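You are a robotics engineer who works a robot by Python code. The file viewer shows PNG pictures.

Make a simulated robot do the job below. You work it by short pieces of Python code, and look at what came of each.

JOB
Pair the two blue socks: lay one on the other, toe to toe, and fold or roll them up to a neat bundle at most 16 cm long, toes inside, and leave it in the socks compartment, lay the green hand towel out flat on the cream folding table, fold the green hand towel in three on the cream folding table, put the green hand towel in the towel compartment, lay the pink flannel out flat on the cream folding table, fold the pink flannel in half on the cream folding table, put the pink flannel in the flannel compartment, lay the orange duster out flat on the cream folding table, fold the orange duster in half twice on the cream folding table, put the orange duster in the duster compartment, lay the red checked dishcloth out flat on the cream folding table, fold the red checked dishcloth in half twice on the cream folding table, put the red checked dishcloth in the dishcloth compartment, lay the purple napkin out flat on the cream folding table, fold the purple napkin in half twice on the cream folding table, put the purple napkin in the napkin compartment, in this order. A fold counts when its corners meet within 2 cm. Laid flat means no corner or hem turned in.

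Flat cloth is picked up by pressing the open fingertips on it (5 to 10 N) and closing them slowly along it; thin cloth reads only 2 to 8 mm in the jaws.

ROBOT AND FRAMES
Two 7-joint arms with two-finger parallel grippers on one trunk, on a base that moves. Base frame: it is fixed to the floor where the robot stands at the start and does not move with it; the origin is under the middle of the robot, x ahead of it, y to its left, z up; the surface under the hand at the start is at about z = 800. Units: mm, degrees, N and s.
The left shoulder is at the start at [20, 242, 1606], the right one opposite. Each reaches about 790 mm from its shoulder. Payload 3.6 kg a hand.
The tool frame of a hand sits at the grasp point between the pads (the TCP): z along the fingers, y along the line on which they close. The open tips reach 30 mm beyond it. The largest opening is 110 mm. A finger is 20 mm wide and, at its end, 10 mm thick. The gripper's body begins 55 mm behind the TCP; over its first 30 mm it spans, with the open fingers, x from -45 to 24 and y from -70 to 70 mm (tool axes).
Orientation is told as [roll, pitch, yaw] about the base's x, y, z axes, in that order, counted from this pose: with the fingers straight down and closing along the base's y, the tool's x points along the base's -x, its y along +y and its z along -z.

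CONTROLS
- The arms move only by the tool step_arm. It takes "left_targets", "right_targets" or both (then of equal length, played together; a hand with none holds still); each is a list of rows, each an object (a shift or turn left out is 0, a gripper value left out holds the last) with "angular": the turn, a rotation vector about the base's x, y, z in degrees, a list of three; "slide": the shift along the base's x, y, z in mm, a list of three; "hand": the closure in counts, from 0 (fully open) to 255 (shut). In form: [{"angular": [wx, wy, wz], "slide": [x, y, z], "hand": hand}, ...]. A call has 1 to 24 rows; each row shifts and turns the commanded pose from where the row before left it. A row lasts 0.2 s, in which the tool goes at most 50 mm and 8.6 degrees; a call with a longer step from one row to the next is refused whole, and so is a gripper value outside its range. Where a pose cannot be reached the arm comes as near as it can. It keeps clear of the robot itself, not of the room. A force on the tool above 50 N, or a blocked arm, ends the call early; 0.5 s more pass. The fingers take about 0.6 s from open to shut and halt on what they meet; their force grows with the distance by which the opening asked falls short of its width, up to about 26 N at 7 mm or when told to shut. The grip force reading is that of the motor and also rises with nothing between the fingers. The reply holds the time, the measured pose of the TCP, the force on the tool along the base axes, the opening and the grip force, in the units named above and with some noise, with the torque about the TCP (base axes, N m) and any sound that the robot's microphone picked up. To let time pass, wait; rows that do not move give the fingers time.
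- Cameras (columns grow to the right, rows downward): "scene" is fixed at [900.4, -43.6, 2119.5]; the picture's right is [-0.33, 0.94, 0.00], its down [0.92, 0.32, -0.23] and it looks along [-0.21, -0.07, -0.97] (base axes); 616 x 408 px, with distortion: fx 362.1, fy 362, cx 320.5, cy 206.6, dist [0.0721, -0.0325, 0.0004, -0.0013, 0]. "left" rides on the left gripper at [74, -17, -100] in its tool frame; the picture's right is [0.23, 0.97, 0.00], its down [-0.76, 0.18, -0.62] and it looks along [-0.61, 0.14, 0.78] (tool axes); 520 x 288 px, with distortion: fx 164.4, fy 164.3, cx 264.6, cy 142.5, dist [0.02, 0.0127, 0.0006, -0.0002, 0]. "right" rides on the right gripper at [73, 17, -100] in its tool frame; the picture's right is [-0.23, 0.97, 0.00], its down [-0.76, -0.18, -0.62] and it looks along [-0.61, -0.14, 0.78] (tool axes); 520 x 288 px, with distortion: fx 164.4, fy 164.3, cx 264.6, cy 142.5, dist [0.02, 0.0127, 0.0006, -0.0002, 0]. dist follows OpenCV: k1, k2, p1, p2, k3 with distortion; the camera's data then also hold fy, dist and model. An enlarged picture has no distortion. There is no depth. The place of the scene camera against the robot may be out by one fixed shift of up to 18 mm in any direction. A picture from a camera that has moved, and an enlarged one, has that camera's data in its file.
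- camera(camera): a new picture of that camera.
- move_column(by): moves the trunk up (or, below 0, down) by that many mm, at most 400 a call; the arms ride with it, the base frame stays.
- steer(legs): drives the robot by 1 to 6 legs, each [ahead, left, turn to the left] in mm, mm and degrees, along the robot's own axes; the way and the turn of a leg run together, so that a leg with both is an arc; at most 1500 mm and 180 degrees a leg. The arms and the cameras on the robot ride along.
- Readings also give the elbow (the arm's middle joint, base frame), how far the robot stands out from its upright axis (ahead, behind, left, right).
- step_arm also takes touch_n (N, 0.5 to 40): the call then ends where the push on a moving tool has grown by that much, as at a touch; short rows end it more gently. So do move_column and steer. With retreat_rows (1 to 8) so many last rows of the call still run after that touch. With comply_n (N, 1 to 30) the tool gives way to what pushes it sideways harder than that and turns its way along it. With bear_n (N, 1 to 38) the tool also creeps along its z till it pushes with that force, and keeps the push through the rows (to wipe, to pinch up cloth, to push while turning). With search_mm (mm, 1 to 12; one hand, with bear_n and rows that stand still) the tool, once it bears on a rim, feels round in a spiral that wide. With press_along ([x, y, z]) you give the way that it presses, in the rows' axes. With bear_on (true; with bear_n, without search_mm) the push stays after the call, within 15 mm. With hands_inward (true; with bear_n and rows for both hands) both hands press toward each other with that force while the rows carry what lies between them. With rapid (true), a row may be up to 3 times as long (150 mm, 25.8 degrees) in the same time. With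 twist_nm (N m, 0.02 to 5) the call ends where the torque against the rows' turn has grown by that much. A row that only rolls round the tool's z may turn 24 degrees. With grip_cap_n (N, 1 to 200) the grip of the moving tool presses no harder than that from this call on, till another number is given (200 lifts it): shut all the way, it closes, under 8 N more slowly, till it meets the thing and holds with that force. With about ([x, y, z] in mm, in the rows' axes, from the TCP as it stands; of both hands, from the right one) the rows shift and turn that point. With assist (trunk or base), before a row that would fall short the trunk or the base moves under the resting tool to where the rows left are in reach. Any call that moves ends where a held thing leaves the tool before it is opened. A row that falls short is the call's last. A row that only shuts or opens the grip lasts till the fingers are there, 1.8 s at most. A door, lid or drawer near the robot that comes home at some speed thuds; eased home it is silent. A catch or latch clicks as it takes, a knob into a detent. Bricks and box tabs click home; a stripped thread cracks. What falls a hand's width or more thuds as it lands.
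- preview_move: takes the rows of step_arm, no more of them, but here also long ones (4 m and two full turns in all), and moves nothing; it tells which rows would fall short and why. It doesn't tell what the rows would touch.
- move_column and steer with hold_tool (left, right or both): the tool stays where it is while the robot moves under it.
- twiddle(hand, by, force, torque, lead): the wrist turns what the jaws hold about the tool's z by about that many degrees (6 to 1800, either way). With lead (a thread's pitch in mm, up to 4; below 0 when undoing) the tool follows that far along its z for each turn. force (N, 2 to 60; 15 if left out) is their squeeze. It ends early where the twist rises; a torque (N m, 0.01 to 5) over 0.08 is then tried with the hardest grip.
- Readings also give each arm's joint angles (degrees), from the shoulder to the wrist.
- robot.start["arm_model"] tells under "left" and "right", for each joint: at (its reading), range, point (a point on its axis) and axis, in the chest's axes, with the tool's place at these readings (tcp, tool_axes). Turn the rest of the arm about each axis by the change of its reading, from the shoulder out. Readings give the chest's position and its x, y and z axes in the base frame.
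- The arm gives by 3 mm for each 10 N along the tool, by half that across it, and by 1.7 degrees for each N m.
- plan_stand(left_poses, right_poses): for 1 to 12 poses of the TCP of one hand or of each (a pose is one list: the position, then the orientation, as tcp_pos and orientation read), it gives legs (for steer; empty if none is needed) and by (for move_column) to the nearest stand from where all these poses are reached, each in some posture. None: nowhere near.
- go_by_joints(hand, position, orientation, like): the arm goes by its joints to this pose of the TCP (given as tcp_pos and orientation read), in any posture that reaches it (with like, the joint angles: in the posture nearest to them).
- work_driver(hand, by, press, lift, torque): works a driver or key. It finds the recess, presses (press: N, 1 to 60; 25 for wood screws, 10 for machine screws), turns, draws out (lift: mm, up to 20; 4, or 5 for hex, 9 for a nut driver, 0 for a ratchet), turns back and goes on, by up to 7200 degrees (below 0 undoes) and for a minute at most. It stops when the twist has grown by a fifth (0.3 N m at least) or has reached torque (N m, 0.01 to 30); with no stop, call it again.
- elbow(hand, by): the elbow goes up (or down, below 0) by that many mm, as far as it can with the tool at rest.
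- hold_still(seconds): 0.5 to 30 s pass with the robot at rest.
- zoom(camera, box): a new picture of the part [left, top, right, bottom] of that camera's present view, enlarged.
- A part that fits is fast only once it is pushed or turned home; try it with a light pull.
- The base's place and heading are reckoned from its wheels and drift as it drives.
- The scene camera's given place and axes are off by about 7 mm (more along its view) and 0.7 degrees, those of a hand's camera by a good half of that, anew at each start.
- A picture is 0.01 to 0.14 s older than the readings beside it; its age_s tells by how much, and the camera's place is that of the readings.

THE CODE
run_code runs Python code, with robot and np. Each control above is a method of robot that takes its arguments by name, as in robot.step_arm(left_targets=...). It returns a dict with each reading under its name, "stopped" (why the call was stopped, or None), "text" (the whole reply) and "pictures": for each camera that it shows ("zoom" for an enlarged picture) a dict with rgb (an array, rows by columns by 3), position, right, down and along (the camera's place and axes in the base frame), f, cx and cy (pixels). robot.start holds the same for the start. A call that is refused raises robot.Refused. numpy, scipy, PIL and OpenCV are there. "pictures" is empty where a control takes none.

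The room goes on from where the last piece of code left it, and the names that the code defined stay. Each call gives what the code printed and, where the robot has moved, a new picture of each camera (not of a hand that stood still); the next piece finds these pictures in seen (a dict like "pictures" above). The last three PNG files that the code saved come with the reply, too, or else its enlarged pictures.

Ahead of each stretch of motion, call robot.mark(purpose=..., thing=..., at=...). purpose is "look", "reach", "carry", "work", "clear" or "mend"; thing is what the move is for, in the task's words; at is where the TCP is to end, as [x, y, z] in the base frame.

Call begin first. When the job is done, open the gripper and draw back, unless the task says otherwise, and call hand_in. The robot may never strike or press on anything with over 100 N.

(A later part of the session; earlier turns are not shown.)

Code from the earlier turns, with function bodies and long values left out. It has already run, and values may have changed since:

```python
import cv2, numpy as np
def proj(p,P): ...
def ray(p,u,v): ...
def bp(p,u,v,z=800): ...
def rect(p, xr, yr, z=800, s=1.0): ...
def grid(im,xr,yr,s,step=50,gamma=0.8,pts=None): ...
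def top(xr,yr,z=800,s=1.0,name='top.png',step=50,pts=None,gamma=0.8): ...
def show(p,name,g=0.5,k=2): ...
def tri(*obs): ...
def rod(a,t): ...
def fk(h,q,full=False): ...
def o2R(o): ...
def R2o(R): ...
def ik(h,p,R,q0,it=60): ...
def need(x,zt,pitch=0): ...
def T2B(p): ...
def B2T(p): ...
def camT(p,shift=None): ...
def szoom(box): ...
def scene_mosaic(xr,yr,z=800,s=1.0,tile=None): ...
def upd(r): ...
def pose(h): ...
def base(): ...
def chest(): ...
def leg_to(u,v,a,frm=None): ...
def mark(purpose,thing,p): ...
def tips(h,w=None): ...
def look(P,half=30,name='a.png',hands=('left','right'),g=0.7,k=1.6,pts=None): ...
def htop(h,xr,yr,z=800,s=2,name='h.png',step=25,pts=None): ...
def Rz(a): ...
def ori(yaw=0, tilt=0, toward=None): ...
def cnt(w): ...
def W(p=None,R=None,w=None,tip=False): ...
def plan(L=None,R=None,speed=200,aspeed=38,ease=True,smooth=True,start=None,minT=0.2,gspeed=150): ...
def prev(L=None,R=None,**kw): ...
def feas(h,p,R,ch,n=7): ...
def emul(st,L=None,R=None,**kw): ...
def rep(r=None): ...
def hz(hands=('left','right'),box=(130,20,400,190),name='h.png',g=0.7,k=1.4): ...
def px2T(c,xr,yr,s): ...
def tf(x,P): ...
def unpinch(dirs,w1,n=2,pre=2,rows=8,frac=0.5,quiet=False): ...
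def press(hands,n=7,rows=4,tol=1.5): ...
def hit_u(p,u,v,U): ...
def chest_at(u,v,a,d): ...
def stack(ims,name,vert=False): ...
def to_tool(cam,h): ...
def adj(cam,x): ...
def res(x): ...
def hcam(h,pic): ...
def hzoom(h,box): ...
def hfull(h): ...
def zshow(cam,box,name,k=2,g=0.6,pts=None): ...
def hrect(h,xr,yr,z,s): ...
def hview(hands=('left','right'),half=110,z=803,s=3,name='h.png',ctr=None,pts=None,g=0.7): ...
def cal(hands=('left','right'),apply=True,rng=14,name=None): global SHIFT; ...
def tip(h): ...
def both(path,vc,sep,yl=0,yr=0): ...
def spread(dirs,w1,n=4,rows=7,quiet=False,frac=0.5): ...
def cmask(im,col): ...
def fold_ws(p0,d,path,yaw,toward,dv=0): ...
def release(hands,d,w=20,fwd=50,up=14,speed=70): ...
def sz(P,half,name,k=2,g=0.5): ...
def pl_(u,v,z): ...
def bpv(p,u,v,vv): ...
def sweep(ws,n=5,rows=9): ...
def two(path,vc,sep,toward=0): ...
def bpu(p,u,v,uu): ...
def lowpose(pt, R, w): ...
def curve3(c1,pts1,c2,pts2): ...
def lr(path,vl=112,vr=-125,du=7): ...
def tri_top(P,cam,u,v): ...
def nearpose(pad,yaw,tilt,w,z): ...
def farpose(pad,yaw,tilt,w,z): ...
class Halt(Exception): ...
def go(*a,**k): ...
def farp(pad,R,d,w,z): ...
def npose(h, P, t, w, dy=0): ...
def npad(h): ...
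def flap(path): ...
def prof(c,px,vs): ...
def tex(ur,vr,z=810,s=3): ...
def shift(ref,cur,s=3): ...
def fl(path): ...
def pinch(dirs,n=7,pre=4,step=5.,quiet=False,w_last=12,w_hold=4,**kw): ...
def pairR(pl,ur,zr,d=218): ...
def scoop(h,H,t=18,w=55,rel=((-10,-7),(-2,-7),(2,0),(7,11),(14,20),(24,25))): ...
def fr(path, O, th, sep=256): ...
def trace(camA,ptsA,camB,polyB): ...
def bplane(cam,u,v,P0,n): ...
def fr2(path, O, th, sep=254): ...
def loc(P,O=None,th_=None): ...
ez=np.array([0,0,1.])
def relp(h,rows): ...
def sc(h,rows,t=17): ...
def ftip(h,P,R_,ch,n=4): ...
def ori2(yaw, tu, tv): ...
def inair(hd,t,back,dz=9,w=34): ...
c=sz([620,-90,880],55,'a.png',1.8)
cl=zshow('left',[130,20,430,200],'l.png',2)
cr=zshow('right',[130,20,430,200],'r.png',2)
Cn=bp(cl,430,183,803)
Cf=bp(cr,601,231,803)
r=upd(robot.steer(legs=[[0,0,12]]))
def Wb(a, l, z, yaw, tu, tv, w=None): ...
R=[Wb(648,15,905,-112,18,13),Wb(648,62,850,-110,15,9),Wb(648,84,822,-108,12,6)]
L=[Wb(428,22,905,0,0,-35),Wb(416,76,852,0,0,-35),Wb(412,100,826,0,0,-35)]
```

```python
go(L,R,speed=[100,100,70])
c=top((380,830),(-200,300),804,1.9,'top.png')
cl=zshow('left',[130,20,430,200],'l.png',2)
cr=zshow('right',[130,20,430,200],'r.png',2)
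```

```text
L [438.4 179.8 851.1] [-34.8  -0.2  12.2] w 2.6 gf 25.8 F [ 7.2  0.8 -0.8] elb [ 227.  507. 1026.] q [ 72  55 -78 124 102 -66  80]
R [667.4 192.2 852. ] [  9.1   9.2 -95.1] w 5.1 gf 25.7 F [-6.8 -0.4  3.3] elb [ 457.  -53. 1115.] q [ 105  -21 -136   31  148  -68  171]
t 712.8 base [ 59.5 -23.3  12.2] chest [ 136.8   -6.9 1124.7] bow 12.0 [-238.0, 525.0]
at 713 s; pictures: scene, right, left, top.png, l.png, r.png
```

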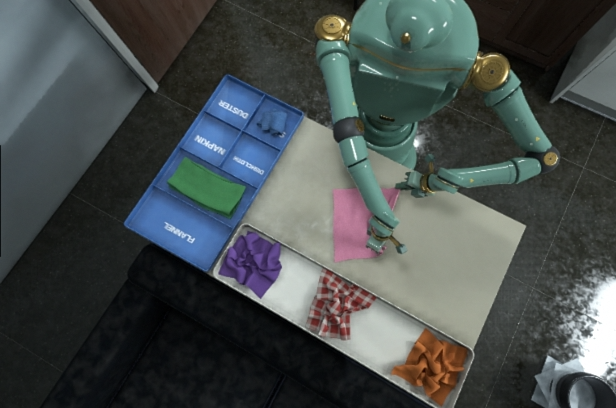

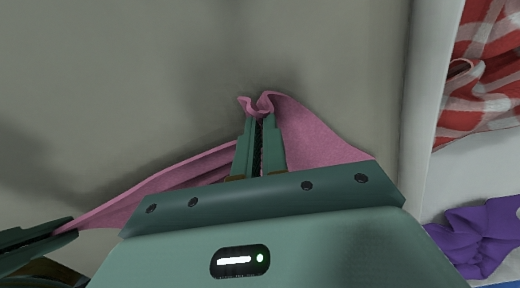

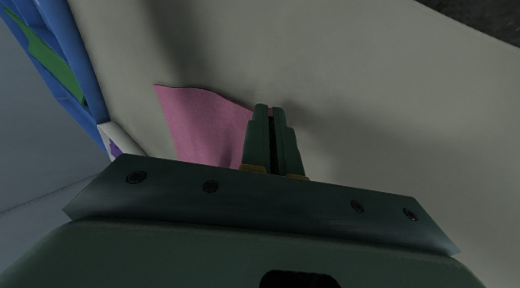

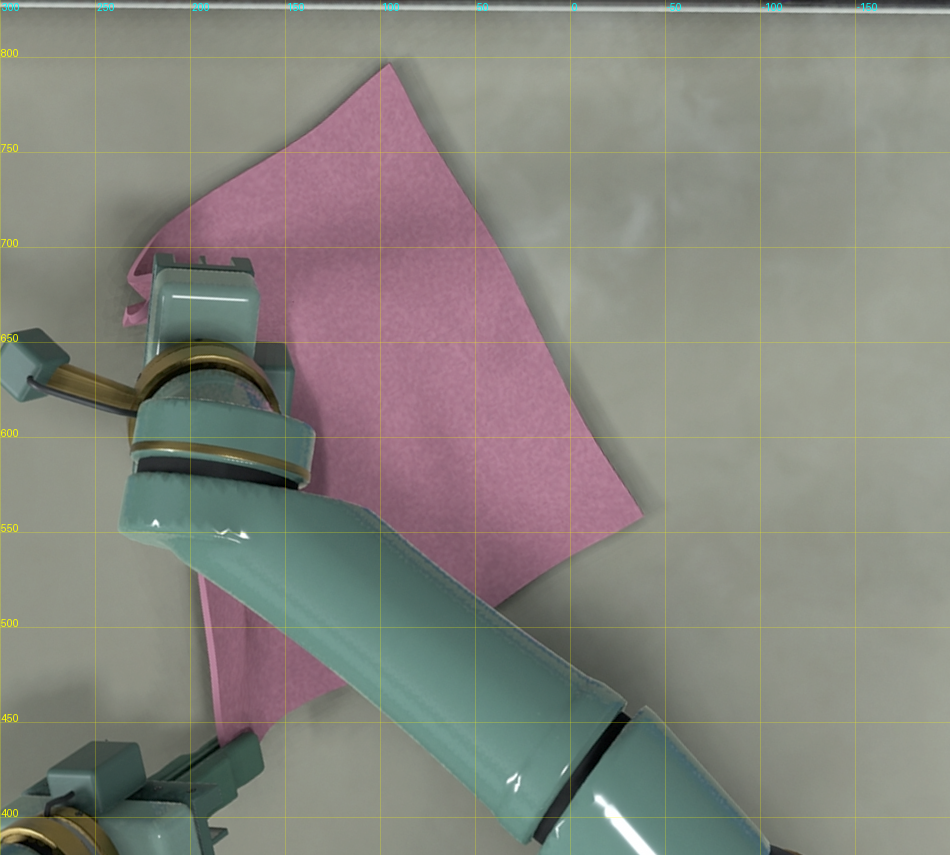

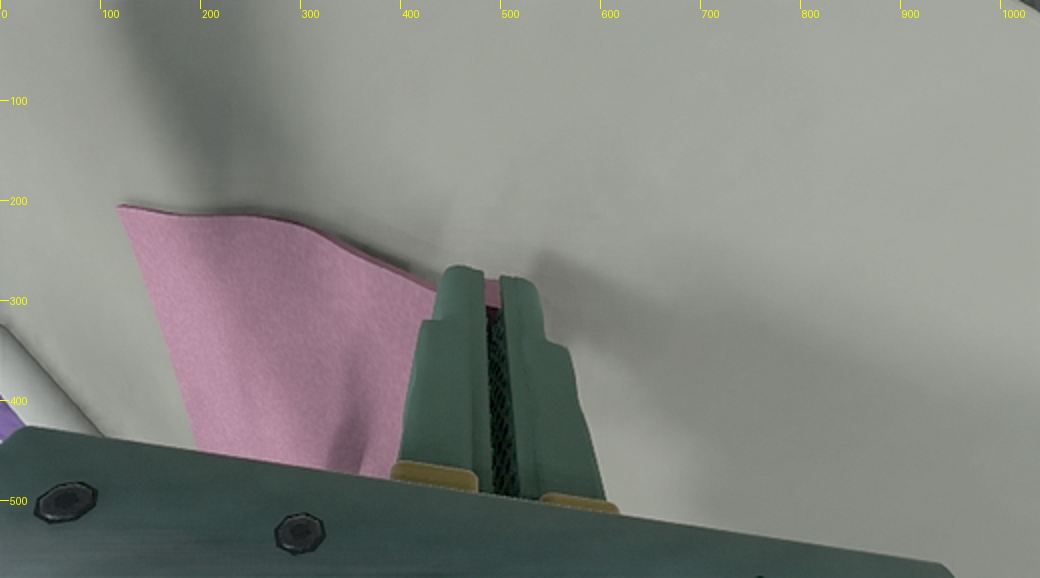

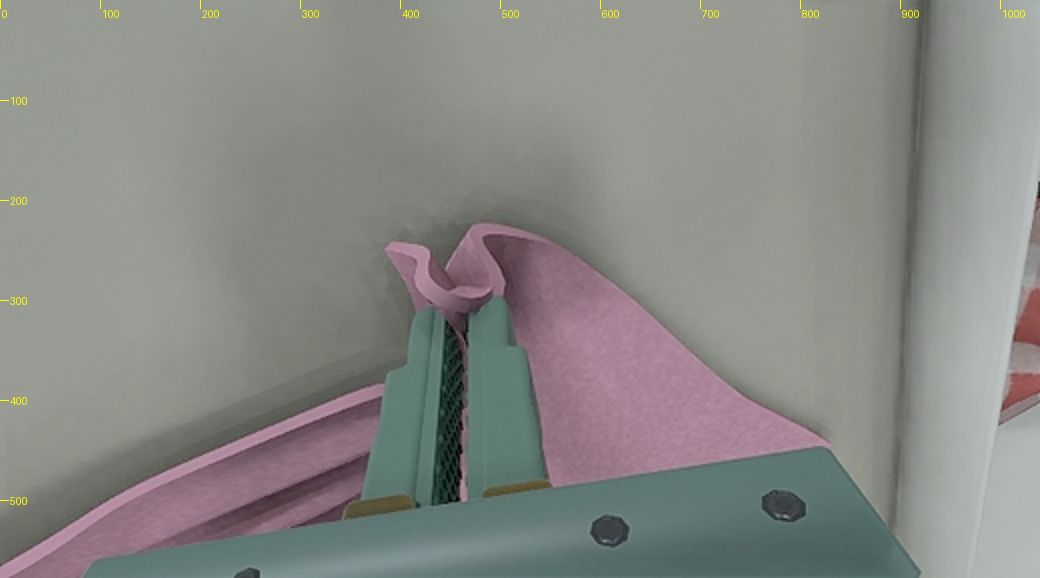

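```python
e=np.array([np.cos(np.radians(29)),np.sin(np.radians(29)),0]);n=np.array([-e[1],e[0],0])
p=tip('left');Rl=ori(24,35,-66)
L=[W(p+e*7+n*3+ez*-9,Rl,None,tip=True),W(p+e*7+n*3+ez*-8,Rl,14,tip=True),W(p+e*7+n*16+ez*-2,Rl,22,tip=True),W(p+e*7+n*32+ez*16,Rl,26,tip=True),W(p+e*30+n*50+ez*80,ori(15,25,-75),50,tip=True)]
mark('clear','pink flannel',p+e*30+n*50+ez*80)
print(prev(L,None))
go(L,None,speed=[30,20,45,70,140])
c=top((380,830),(-100,400),804,1.9,'top.png')
```

```text
(6, 'every row is in reach')
L [438.3 232.4 934.4] [-25.3   0.1  15.2] w 50.0 gf 0.0 F [-0.6 -0.3  0.9] elb [ 219.  523. 1079.] q [ 87  60 -76 126 120 -85  91]
R [669.5 192.2 851.6] [  9.8   9.3 -94.9] w 4.3 gf 26.0 F [-0.2 -0.   1.1] elb [ 455.  -51. 1109.] q [ 105  -21 -136   30  148  -68  171]
t 715.3 base [ 59.5 -23.3  12.2] chest [ 136.2   -7.1 1125.2] bow 12.0 [-238.0, 525.0]
at 715 s; pictures: scene, left, top.png
```

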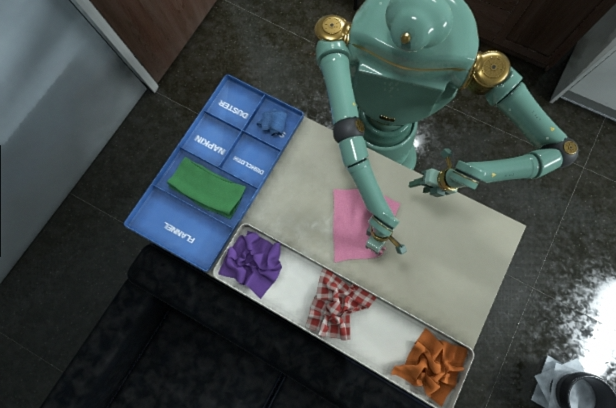

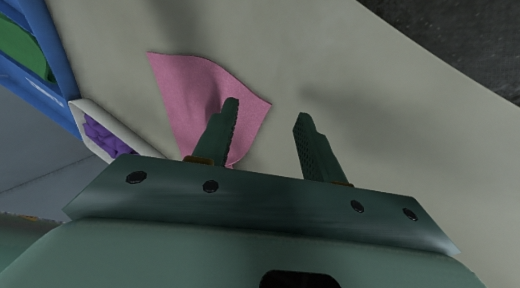

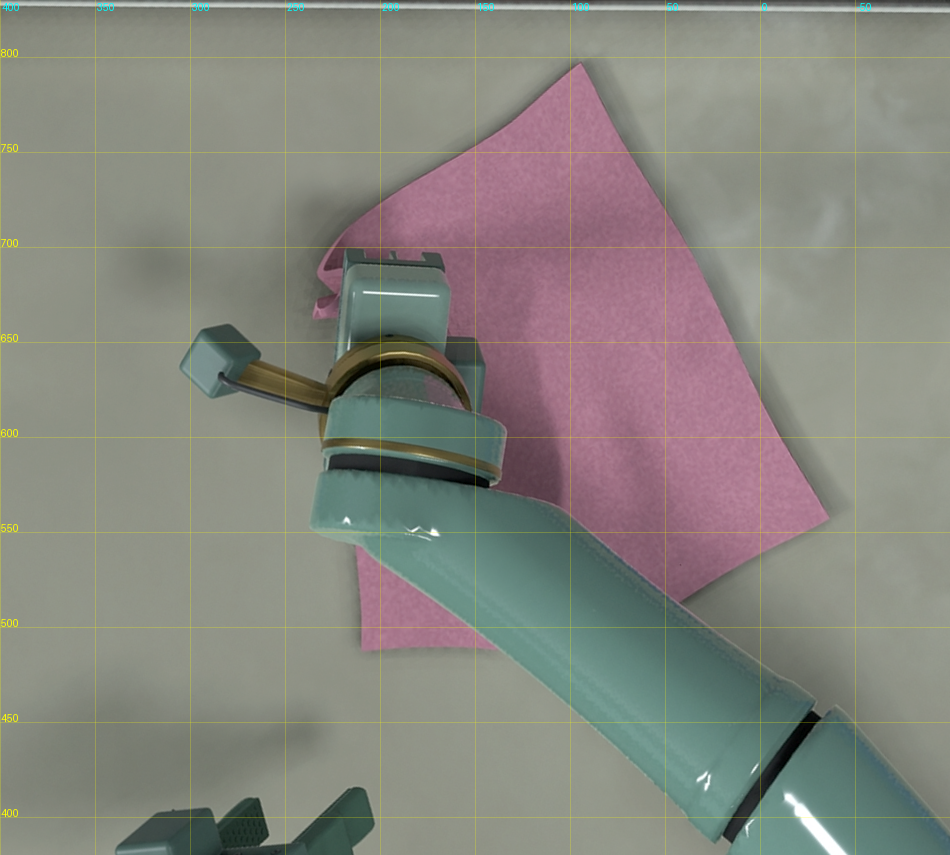

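```python
cl=zshow('left',[120,30,320,180],'l.png',2)
cr=zshow('right',[0,0,520,288],'r.png',2)
```

```text
at 715 s; pictures: l.png, r.png
```

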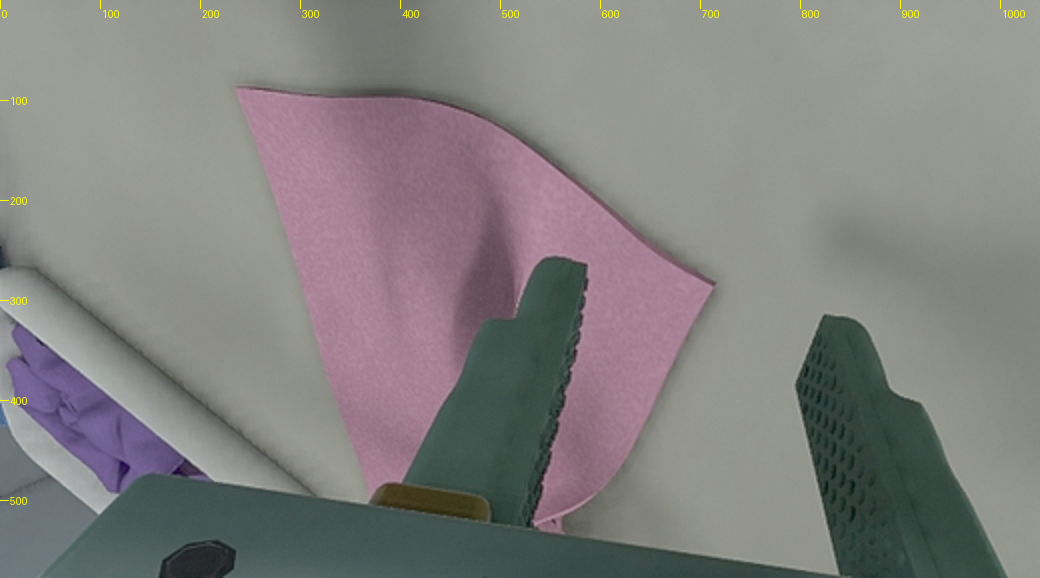

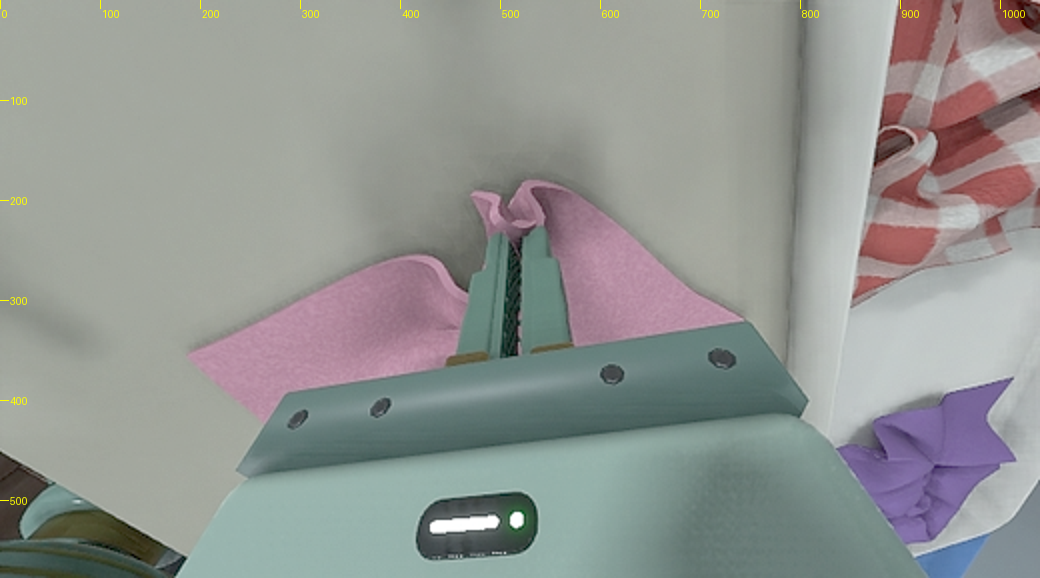

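```python
mark('work','pink flannel',[700,288,850])
print(leg_to(172,-103,29))
r=upd(robot.steer(legs=[leg_to(172,-103,29)]));rep(r)
c=top((400,850),(-80,420),804,1.9,'top.png')
cr=zshow('right',[60,20,460,240],'r.png',2)
cl=zshow('left',[60,0,360,200],'l.png',2)
```

```text
[77.50557024939556, -114.60627525582753, 16.8]
L [455.8 254.4 935.5] [-25.5   0.1  32.8] w 50.0 gf 0.1 F [-0.5  0.1  0.3] elb [ 159.  465. 1084.] q [ 87  60 -76 126 120 -85  91]
R [689.5 286.4 851. ] [  9.8   9.2 -77.4] w 4.3 gf 25.6 F [-0.6  0.1  0. ] elb [ 559.   -9. 1114.] q [ 105  -21 -136   30  148  -68  171]
t 717.0 base [ 175.  -100.6   30. ] chest [ 239.1  -64.5 1126.2] bow 12.0 [-238.0, 525.0]
at 717 s; pictures: scene, right, left, top.png, r.png, l.png
```

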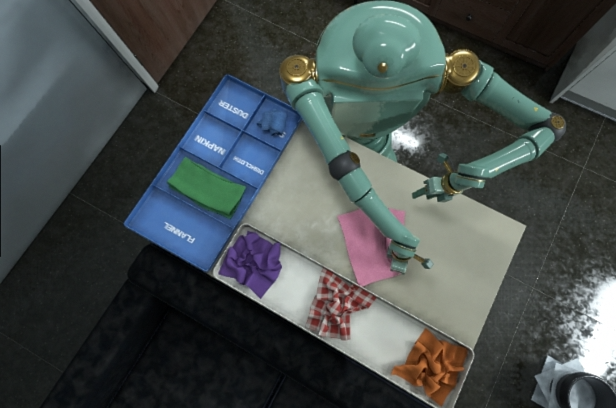

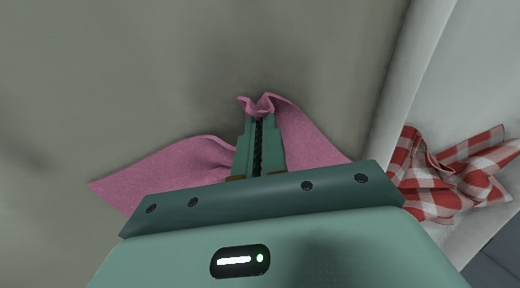

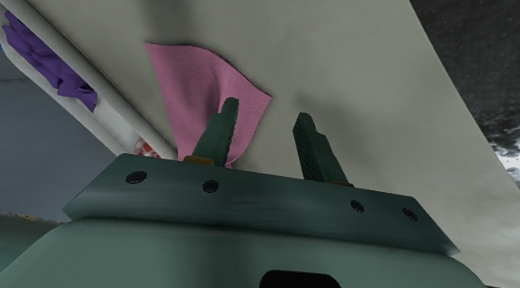

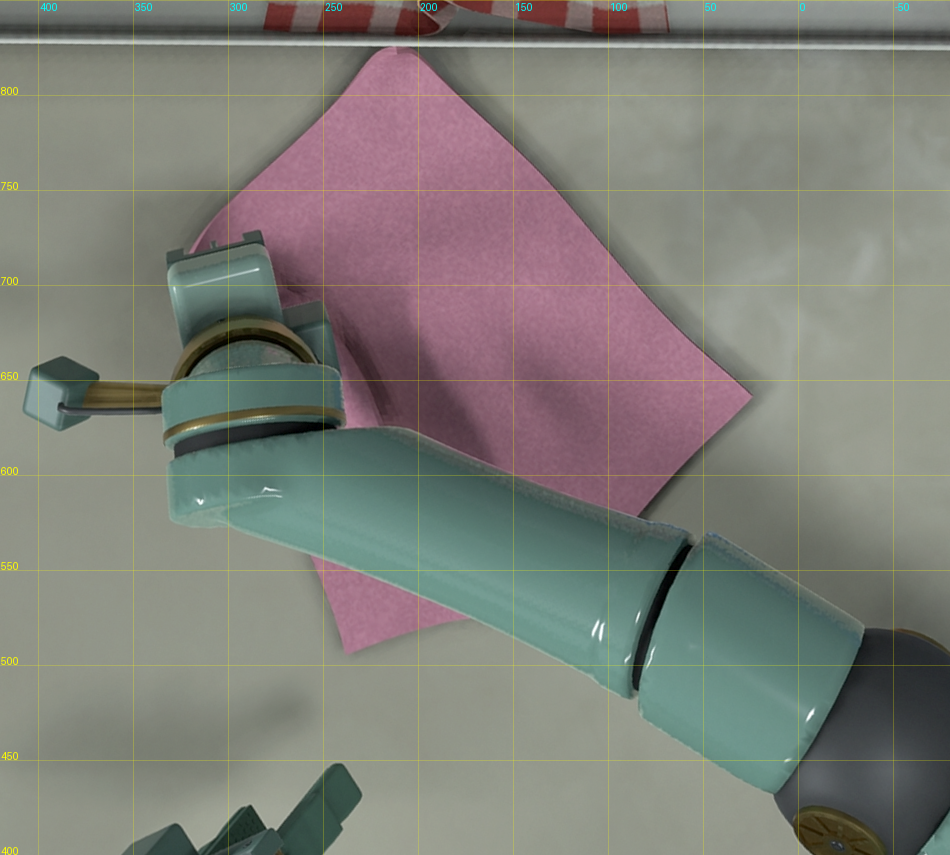

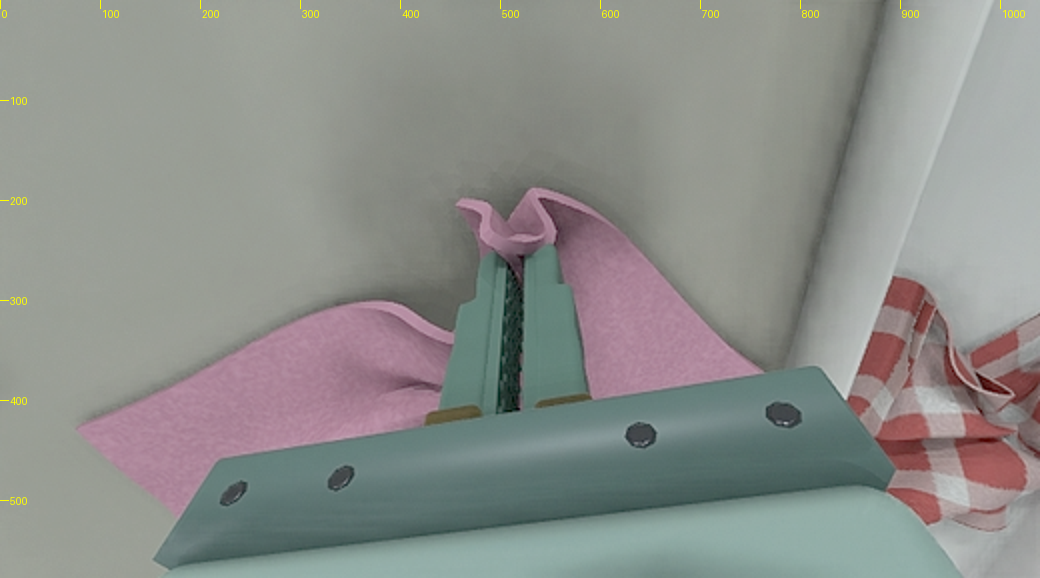

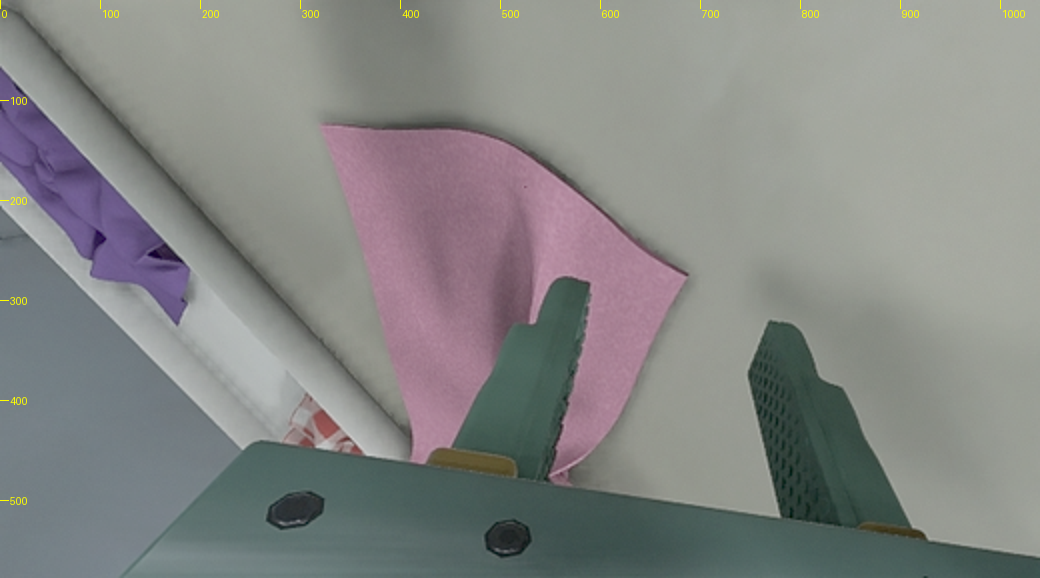

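```python
p=tip('right');Rr=pose('right')[1];print(p)
R=[W(p+[-60,-22,-4],Rr,None,tip=True),W(p+[-62,-22,-5],Rr,None,tip=True)]
mark('work','pink flannel',p+[-62,-22,25])
go(None,R,speed=[80,30])
mark('clear','pink flannel',p+[-62,-22,90])
R=[W(p+[-62,-22,-3],Rr,26,tip=True),W(p+[-62,-22,12],Rr,48,tip=True),W(p+[-66,-40,80],Rz(30)@ori2(-85,14,4),56,tip=True)]
go(None,R,speed=[20,40,140])
c=top((400,850),(-80,420),804,1.9,'top.png')
cr=zshow('right',[60,20,460,240],'r.png',2)
cl=zshow('left',[60,0,360,200],'l.png',2)
```

```text
[693.4 292.1 821.8]
Traceback (most recent call last):
  File "code320", line 4, in <module>
    go(None,R,speed=[80,30])
    ~~^^^^^^^^^^^^^^^^^^^^^^
  File "code160", line 4, in go
    r=_go(*a,**k)
  File "code11", line 66, in go
    if 'every row is in reach' not in t or 'short' in t: raise RuntimeError('not moved: '+t)
                                                         ^^^^^^^^^^^^^^^^^^^^^^^^^^^^^^^^^^^
RuntimeError: not moved: right hand would fall short: row 3, 5 (row 3: joint 3, 7 at its end (1 is at the shoulder); short by 10.0 mm and 1.0 degrees; another posture of the arm reaches the last pose; with assist the robot looks for a place from which the rows are in reach)
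at 717 s; pictures: scene
```

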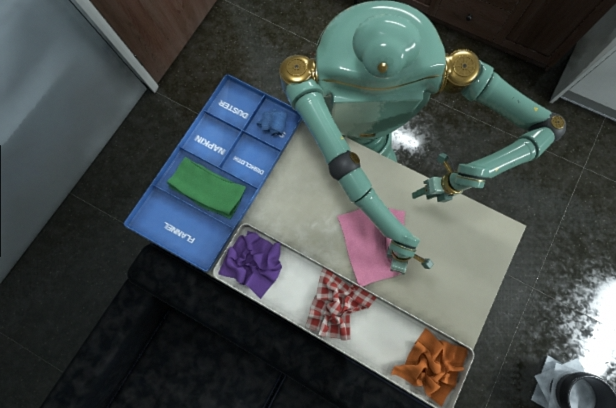

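```python
for yaw,tu,tv in [(-108,16,14),(-106,14,10),(-104,12,8),(-100,12,6),(-108,20,20)]:
    print(yaw,tu,tv,prev(None,[W(p+[-60,-22,-2],Rz(30)@ori2(yaw,tu,tv),None,tip=True)])[1][:140])
```

```text
-108 16 14 right hand would fall short: row 3 (row 3: joint 3, 7 at its end (1 is at the shoulder); short by 18.0 mm and 2.0 degrees; another posture o
-106 14 10 right hand would fall short: row 3 (row 3: joint 3, 7 at its end (1 is at the shoulder); short by 10.0 mm and 1.0 degrees; another posture o
-104 12 8 every row is in reach
-100 12 6 every row is in reach
-108 20 20 right hand would fall short: row 3 (row 3: joint 3, 7 at its end (1 is at the shoulder); short by 13.0 mm and 3.0 degrees; another posture o
at 717 s; pictures: scene
```

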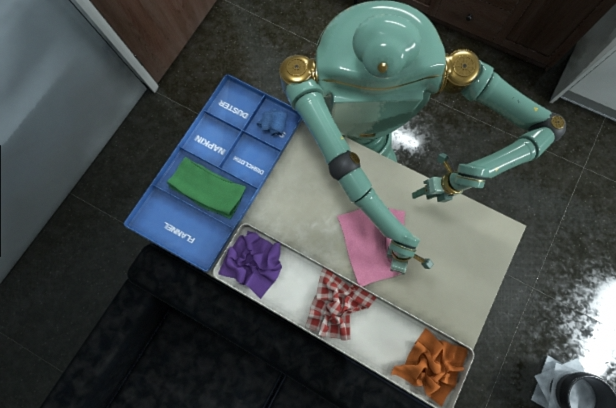

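```python
Rr=Rz(30)@ori2(-103,12,8)
mark('work','pink flannel',p+[-62,-22,25])
go(None,[W(p+[-62,-22,-3],Rr,None,tip=True)],speed=70)
mark('clear','pink flannel',p+[-62,-22,90])
R=[W(p+[-62,-22,-2],Rr,26,tip=True),W(p+[-62,-22,14],Rz(30)@ori2(-98,12,8),48,tip=True),W(p+[-60,-45,80],Rz(30)@ori2(-70,14,4),56,tip=True)]
go(None,R,speed=[20,40,140])
c=top((400,850),(-80,420),804,1.9,'top.png')
cr=zshow('right',[60,20,460,240],'r.png',2)
cl=zshow('left',[60,0,360,200],'l.png',2)
```

```text
L [455.9 255.5 934.2] [-25.5   0.1  32.7] w 50.0 gf 0.0 F [-0.1 -0.9 -0.3] elb [ 161.  461. 1083.] q [ 87  60 -76 126 120 -85  91]
R [625.9 261.9 848.4] [ 10.1  10.4 -71.9] w 4.3 gf 26.3 F [ 0.8 -0.4  3.1] elb [ 558.  -19. 1191.] q [ 121  -20 -145   63  149  -45  173]
t 718.7 base [ 174.8 -100.5   29.9] chest [ 239.5  -64.7 1126.5] bow 12.0 [-238.0, 525.0]
L [455.9 255.7 934.1] [-25.5   0.1  32.8] w 50.0 gf 0.0 F [-1.1 -0.3 -0.2] elb [ 161.  464. 1081.] q [ 88  60 -76 127 120 -86  92]
R [630.2 242.3 930. ] [ 14.6  -1.1 -40.3] w 55.6 gf 0.0 F [ 0.5 -0.3  0.4] elb [ 588.  -58. 1229.] q [ 126   -9 -127   72  133  -64  158]
t 720.9 base [ 174.8 -100.5   29.9] chest [ 241.9  -64.3 1121.8] bow 12.2 [-238.0, 525.0]
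at 721 s; pictures: scene, right, top.png, r.png, l.png
```

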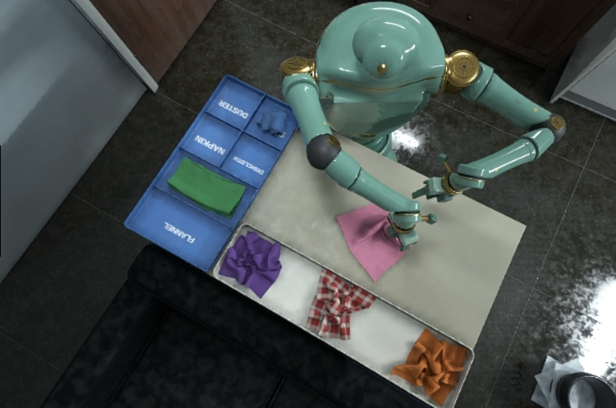

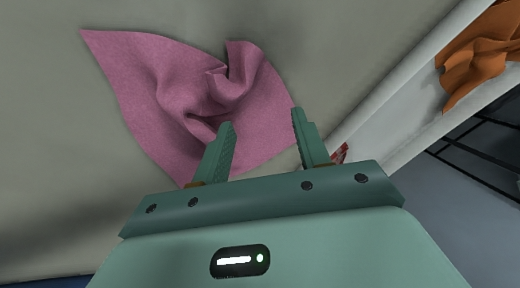

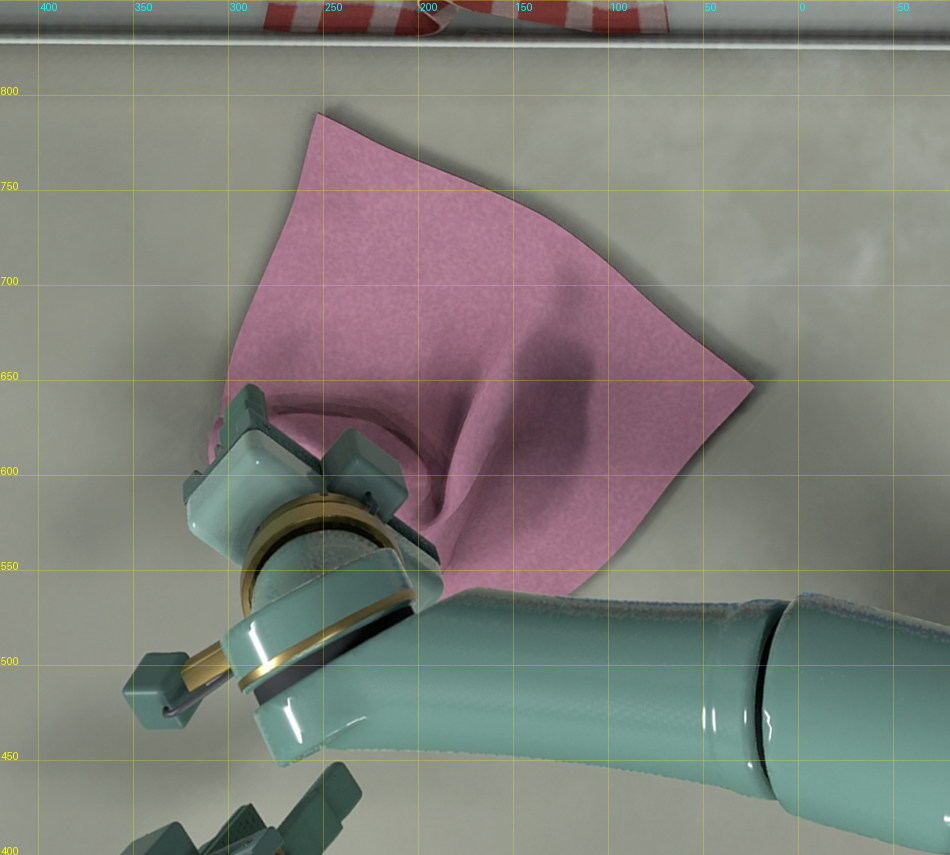

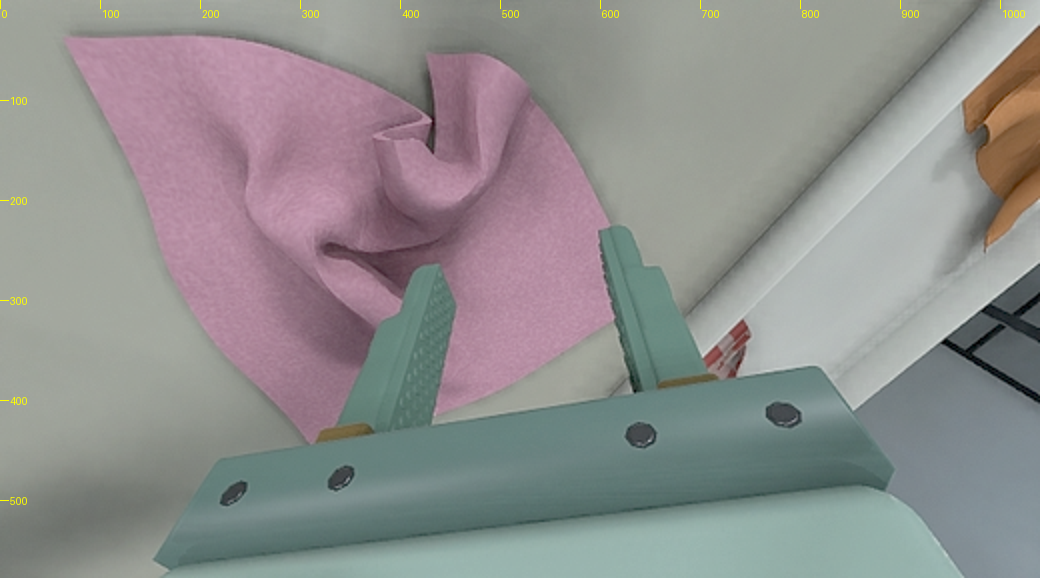

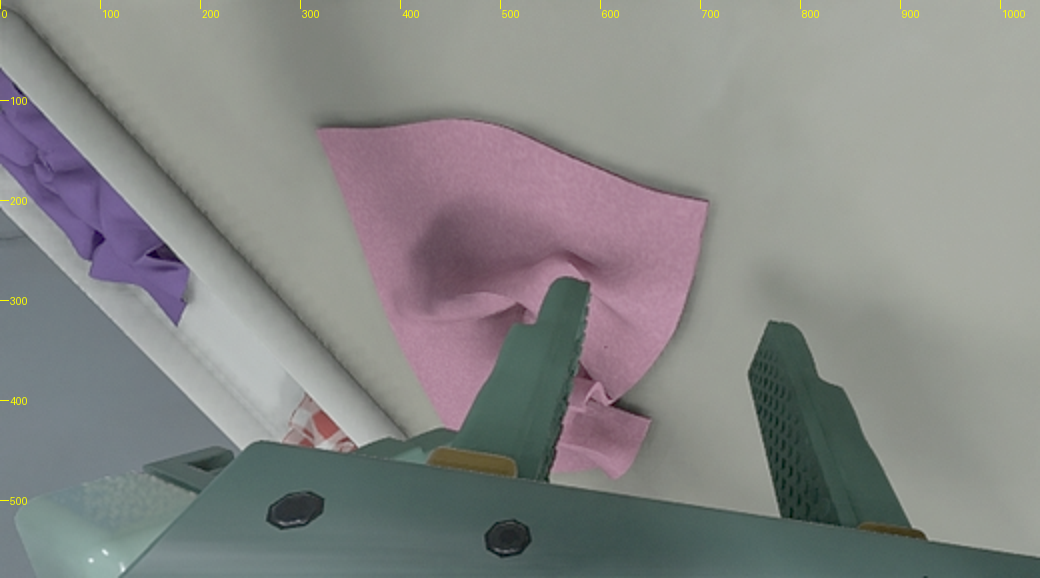

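```python
print('A',tri((cr,428,54),(cl,650,418)))
print('D',tri((cr,66,38),(cl,708,202)))
print('C',bp(cl,318,128,803))
for q in [(480,55),(530,95),(490,170),(440,210),(380,135),(432,122),(320,245),(610,225)]: print(q,bp(cr,q[0],q[1],810).round())
cr2=zshow('right',[180,25,310,125],'r.png',2)
print(base())
```

```text
A (array([583.5, 282.4, 804.1]), array([0.8, 0.8]))
D (array([473.6, 210.5, 802.3]), array([0.6, 0.6]))
C [646.2  16.1 803. ]
(480, 55) [602. 294. 810.]
(530, 95) [630. 294. 810.]
(490, 170) [633. 255. 810.]
(440, 210) [622. 224. 810.]
(380, 135) [581. 241. 810.]
(432, 122) [598. 259. 810.]
(320, 245) [579. 178. 810.]
(610, 225) [711. 266. 810.]
[ 174.8 -100.5   29.9]
at 721 s; pictures: r.png
```

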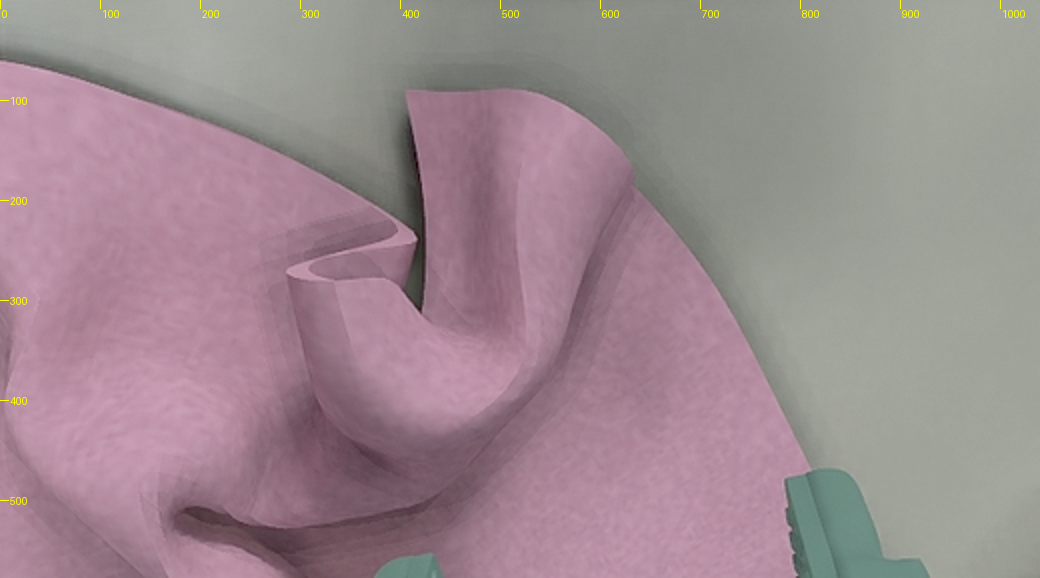

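```python
for q in [(408,92),(425,200),(425,315),(470,90),(520,92),(470,150),(475,250),(520,200),(635,185),(700,260)]: print(q,bp(cr2,q[0],q[1],805).round())
print(trace(cr2,[(408,92),(470,90),(520,90),(580,120),(632,175)],cl,[(650,418),(640,445),(625,468),(612,477),(590,468),(556,470)]).round())
```

```text
(408, 92) [584. 281. 805.]
(425, 200) [596. 266. 805.]
(425, 315) [607. 246. 805.]
(470, 90) [594. 289. 805.]
(520, 92) [602. 294. 805.]
(470, 150) [599. 280. 805.]
(475, 250) [610. 264. 805.]
(520, 200) [613. 277. 805.]
(635, 185) [632. 294. 805.]
(700, 260) [654. 290. 805.]
[[578. 283. 866.   0.]
 [594. 289. 803.   0.]
 [601. 294. 813.   0.]
 [609. 296. 833.   0.]
 [624. 295. 826.   0.]]
at 721 s; pictures: none, as the robot has not moved
```

```python
PA=np.array([596.5,279.5,0]);PC=np.array([645,33,0.])
L=[W(PA+[-60,20,900],ori(36,8,-70),20,tip=True),W(PA+[0,0,850],ori(36,0),0,tip=True),W(PA+[0,0,808],ori(36,0),0,tip=True)]
R=[W([650,110,895],ori(20,8,30),20,tip=True),W(PC+[0,0,850],ori(100,0),0,tip=True),W(PC+[0,0,808],ori(100,0),0,tip=True)]
mark('mend','pink flannel',[596,280,834])
print(prev(L,R))
R=[W([640,130,900],ori(0,8,30),20,tip=True),W([645,50,870],ori(70,2,30),0,tip=True),W(PC+[0,0,845],ori(100,0),0,tip=True),W(PC+[0,0,808],ori(100,0),0,tip=True)]
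L=[W([480,260,905],ori(34,18,-60),35,tip=True),W([560,280,880],ori(36,5,-60),5,tip=True),W(PA+[0,0,845],ori(36,0),0,tip=True),W(PA+[0,0,808],ori(36,0),0,tip=True)]
print(prev(L,R))
```

```text
(21, 'every row is in reach')
(21, 'every row is in reach')
at 721 s; pictures: scene
```

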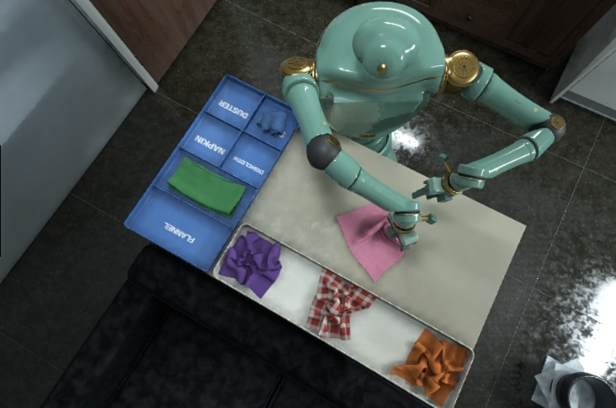

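```python
R=[W([640,130,900],ori(15,8,30),20,tip=True),W([645,50,870],ori(95,2,30),0,tip=True),W(PC+[0,0,845],ori(135,0),0,tip=True),W(PC+[0,0,809],ori(135,0),0,tip=True)]
L[-1]=W(PA+[0,0,809],ori(36,0),0,tip=True)
go(L,R,speed=[150,150,120,60])
cl=zshow('left',[180,50,360,160],'l.png',2)
cr=zshow('right',[170,50,350,160],'r.png',2)
print(tip('left'),tip('right'))
```

```text
L [597.5 278.2 839. ] [ 0.   0.  35.9] w 0.1 gf 20.0 F [0.2 0.1 0.2] elb [ 331.  393. 1063.] q [  91   26  -90   84  112 -102   96]
R [643.2  34.6 840.7] [ -0.2  -0.2 134.7] w 0.2 gf 19.4 F [-0.3  0.1 -0.1] elb [ 691. -241. 1114.] q [ 102   31 -107  106  111  -87   -4]
t 727.8 base [ 174.8 -100.5   29.9] chest [ 240.6  -66.3 1125. ] bow 12.0 [-238.0, 525.0]
[597.5 278.2 809. ] [643.2  34.7 810.7]
at 728 s; pictures: scene, right, left, l.png, r.png
```

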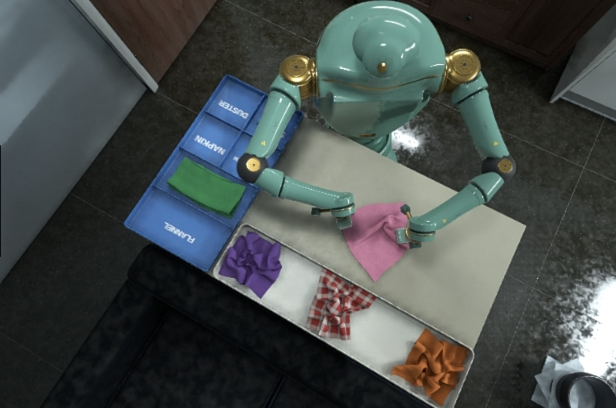

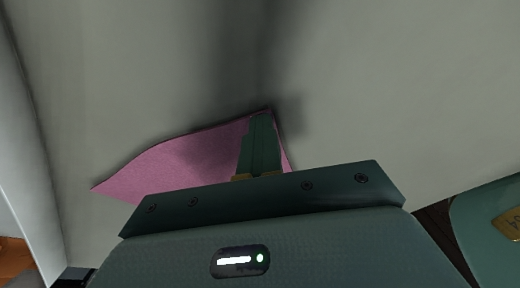

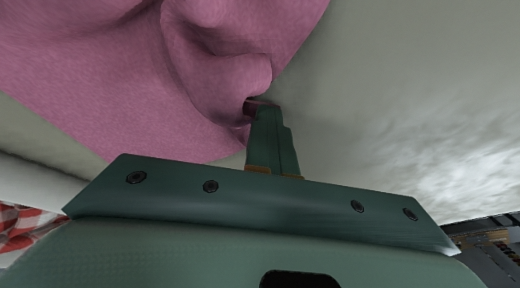

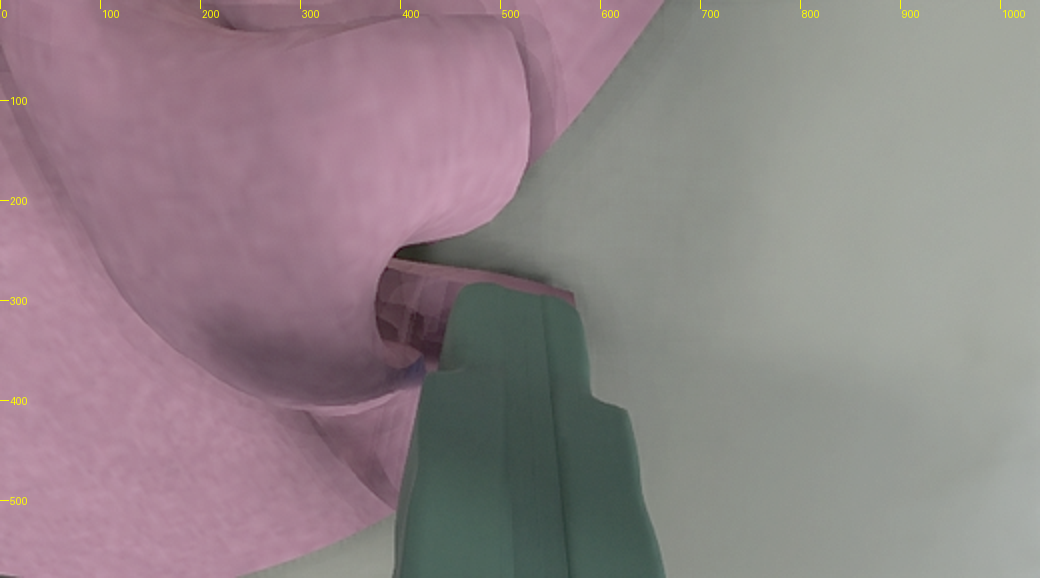

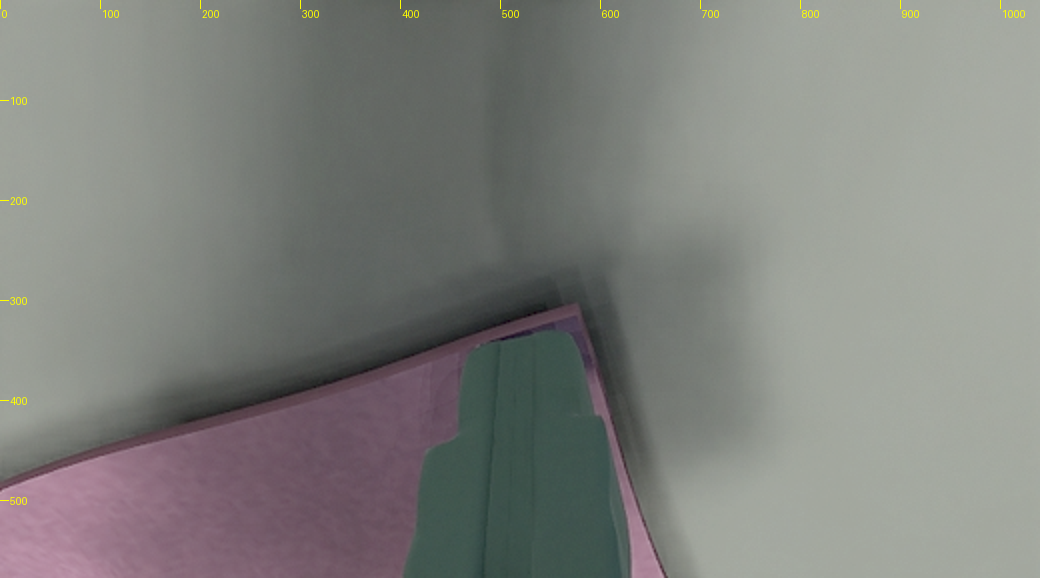

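```python
r=press(('left','right'),n=4,rows=5);rep(r)
zl,zr=tip('left')[2],tip('right')[2]
L=[W([u,v,zl],ori(y,0),tip=True) for u,v,y in [(598,305,10),(610,335,-20),(628,349,-45),(655,322,-60)]]
R=[W([u,v,zr],ori(y,0),tip=True) for u,v,y in [(636,25,134),(622,10,131),(608,2,127),(570,-13,120)]]
mark('mend','pink flannel',[655,322,834])
go(L,R,speed=60,opts={'bear_n':4})
c=top((400,850),(-80,420),804,1.9,'top.png')
cl=zshow('left',[0,0,520,288],'l.png',2)
cr=zshow('right',[0,0,520,288],'r.png',2)
```

```text
L [596.7 279.3 835.3] [ 0.  -0.1 35.9] w 0.1 gf 20.5 F [0.3 1.3 2.9] elb [ 332.  392. 1060.] q [  90   26  -90   84  111 -101   96]
R [643.9  32.  833.5] [ -0.3  -0.2 134.7] w 0.2 gf 20.0 F [0.4 0.3 3.2] elb [ 691. -242. 1109.] q [ 101   30 -107  105  110  -87   -4]
t 729.1 base [ 174.8 -100.5   29.9] chest [ 240.3  -66.4 1125.1] bow 12.0 [-238.0, 525.0]
L [655.2 321.3 832.7] [ -0.    0.2 -59.9] w 0.1 gf 20.3 F [-0.6  0.3  3. ] elb [ 369.  349. 1038.] q [  85   15  -76   58  106 -108  -14]
R [570.8 -11.7 832.9] [  0.1  -0.1 120.5] w 0.2 gf 19.5 F [1.4 0.7 3.8] elb [ 694. -259. 1121.] q [ 104   33 -112  124  104  -85   26]
t 732.7 base [ 174.8 -100.4   29.9] chest [ 240.2  -66.5 1125. ] bow 12.0 [-238.0, 525.0]
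at 733 s; pictures: scene, right, left, top.png, l.png, r.png
```

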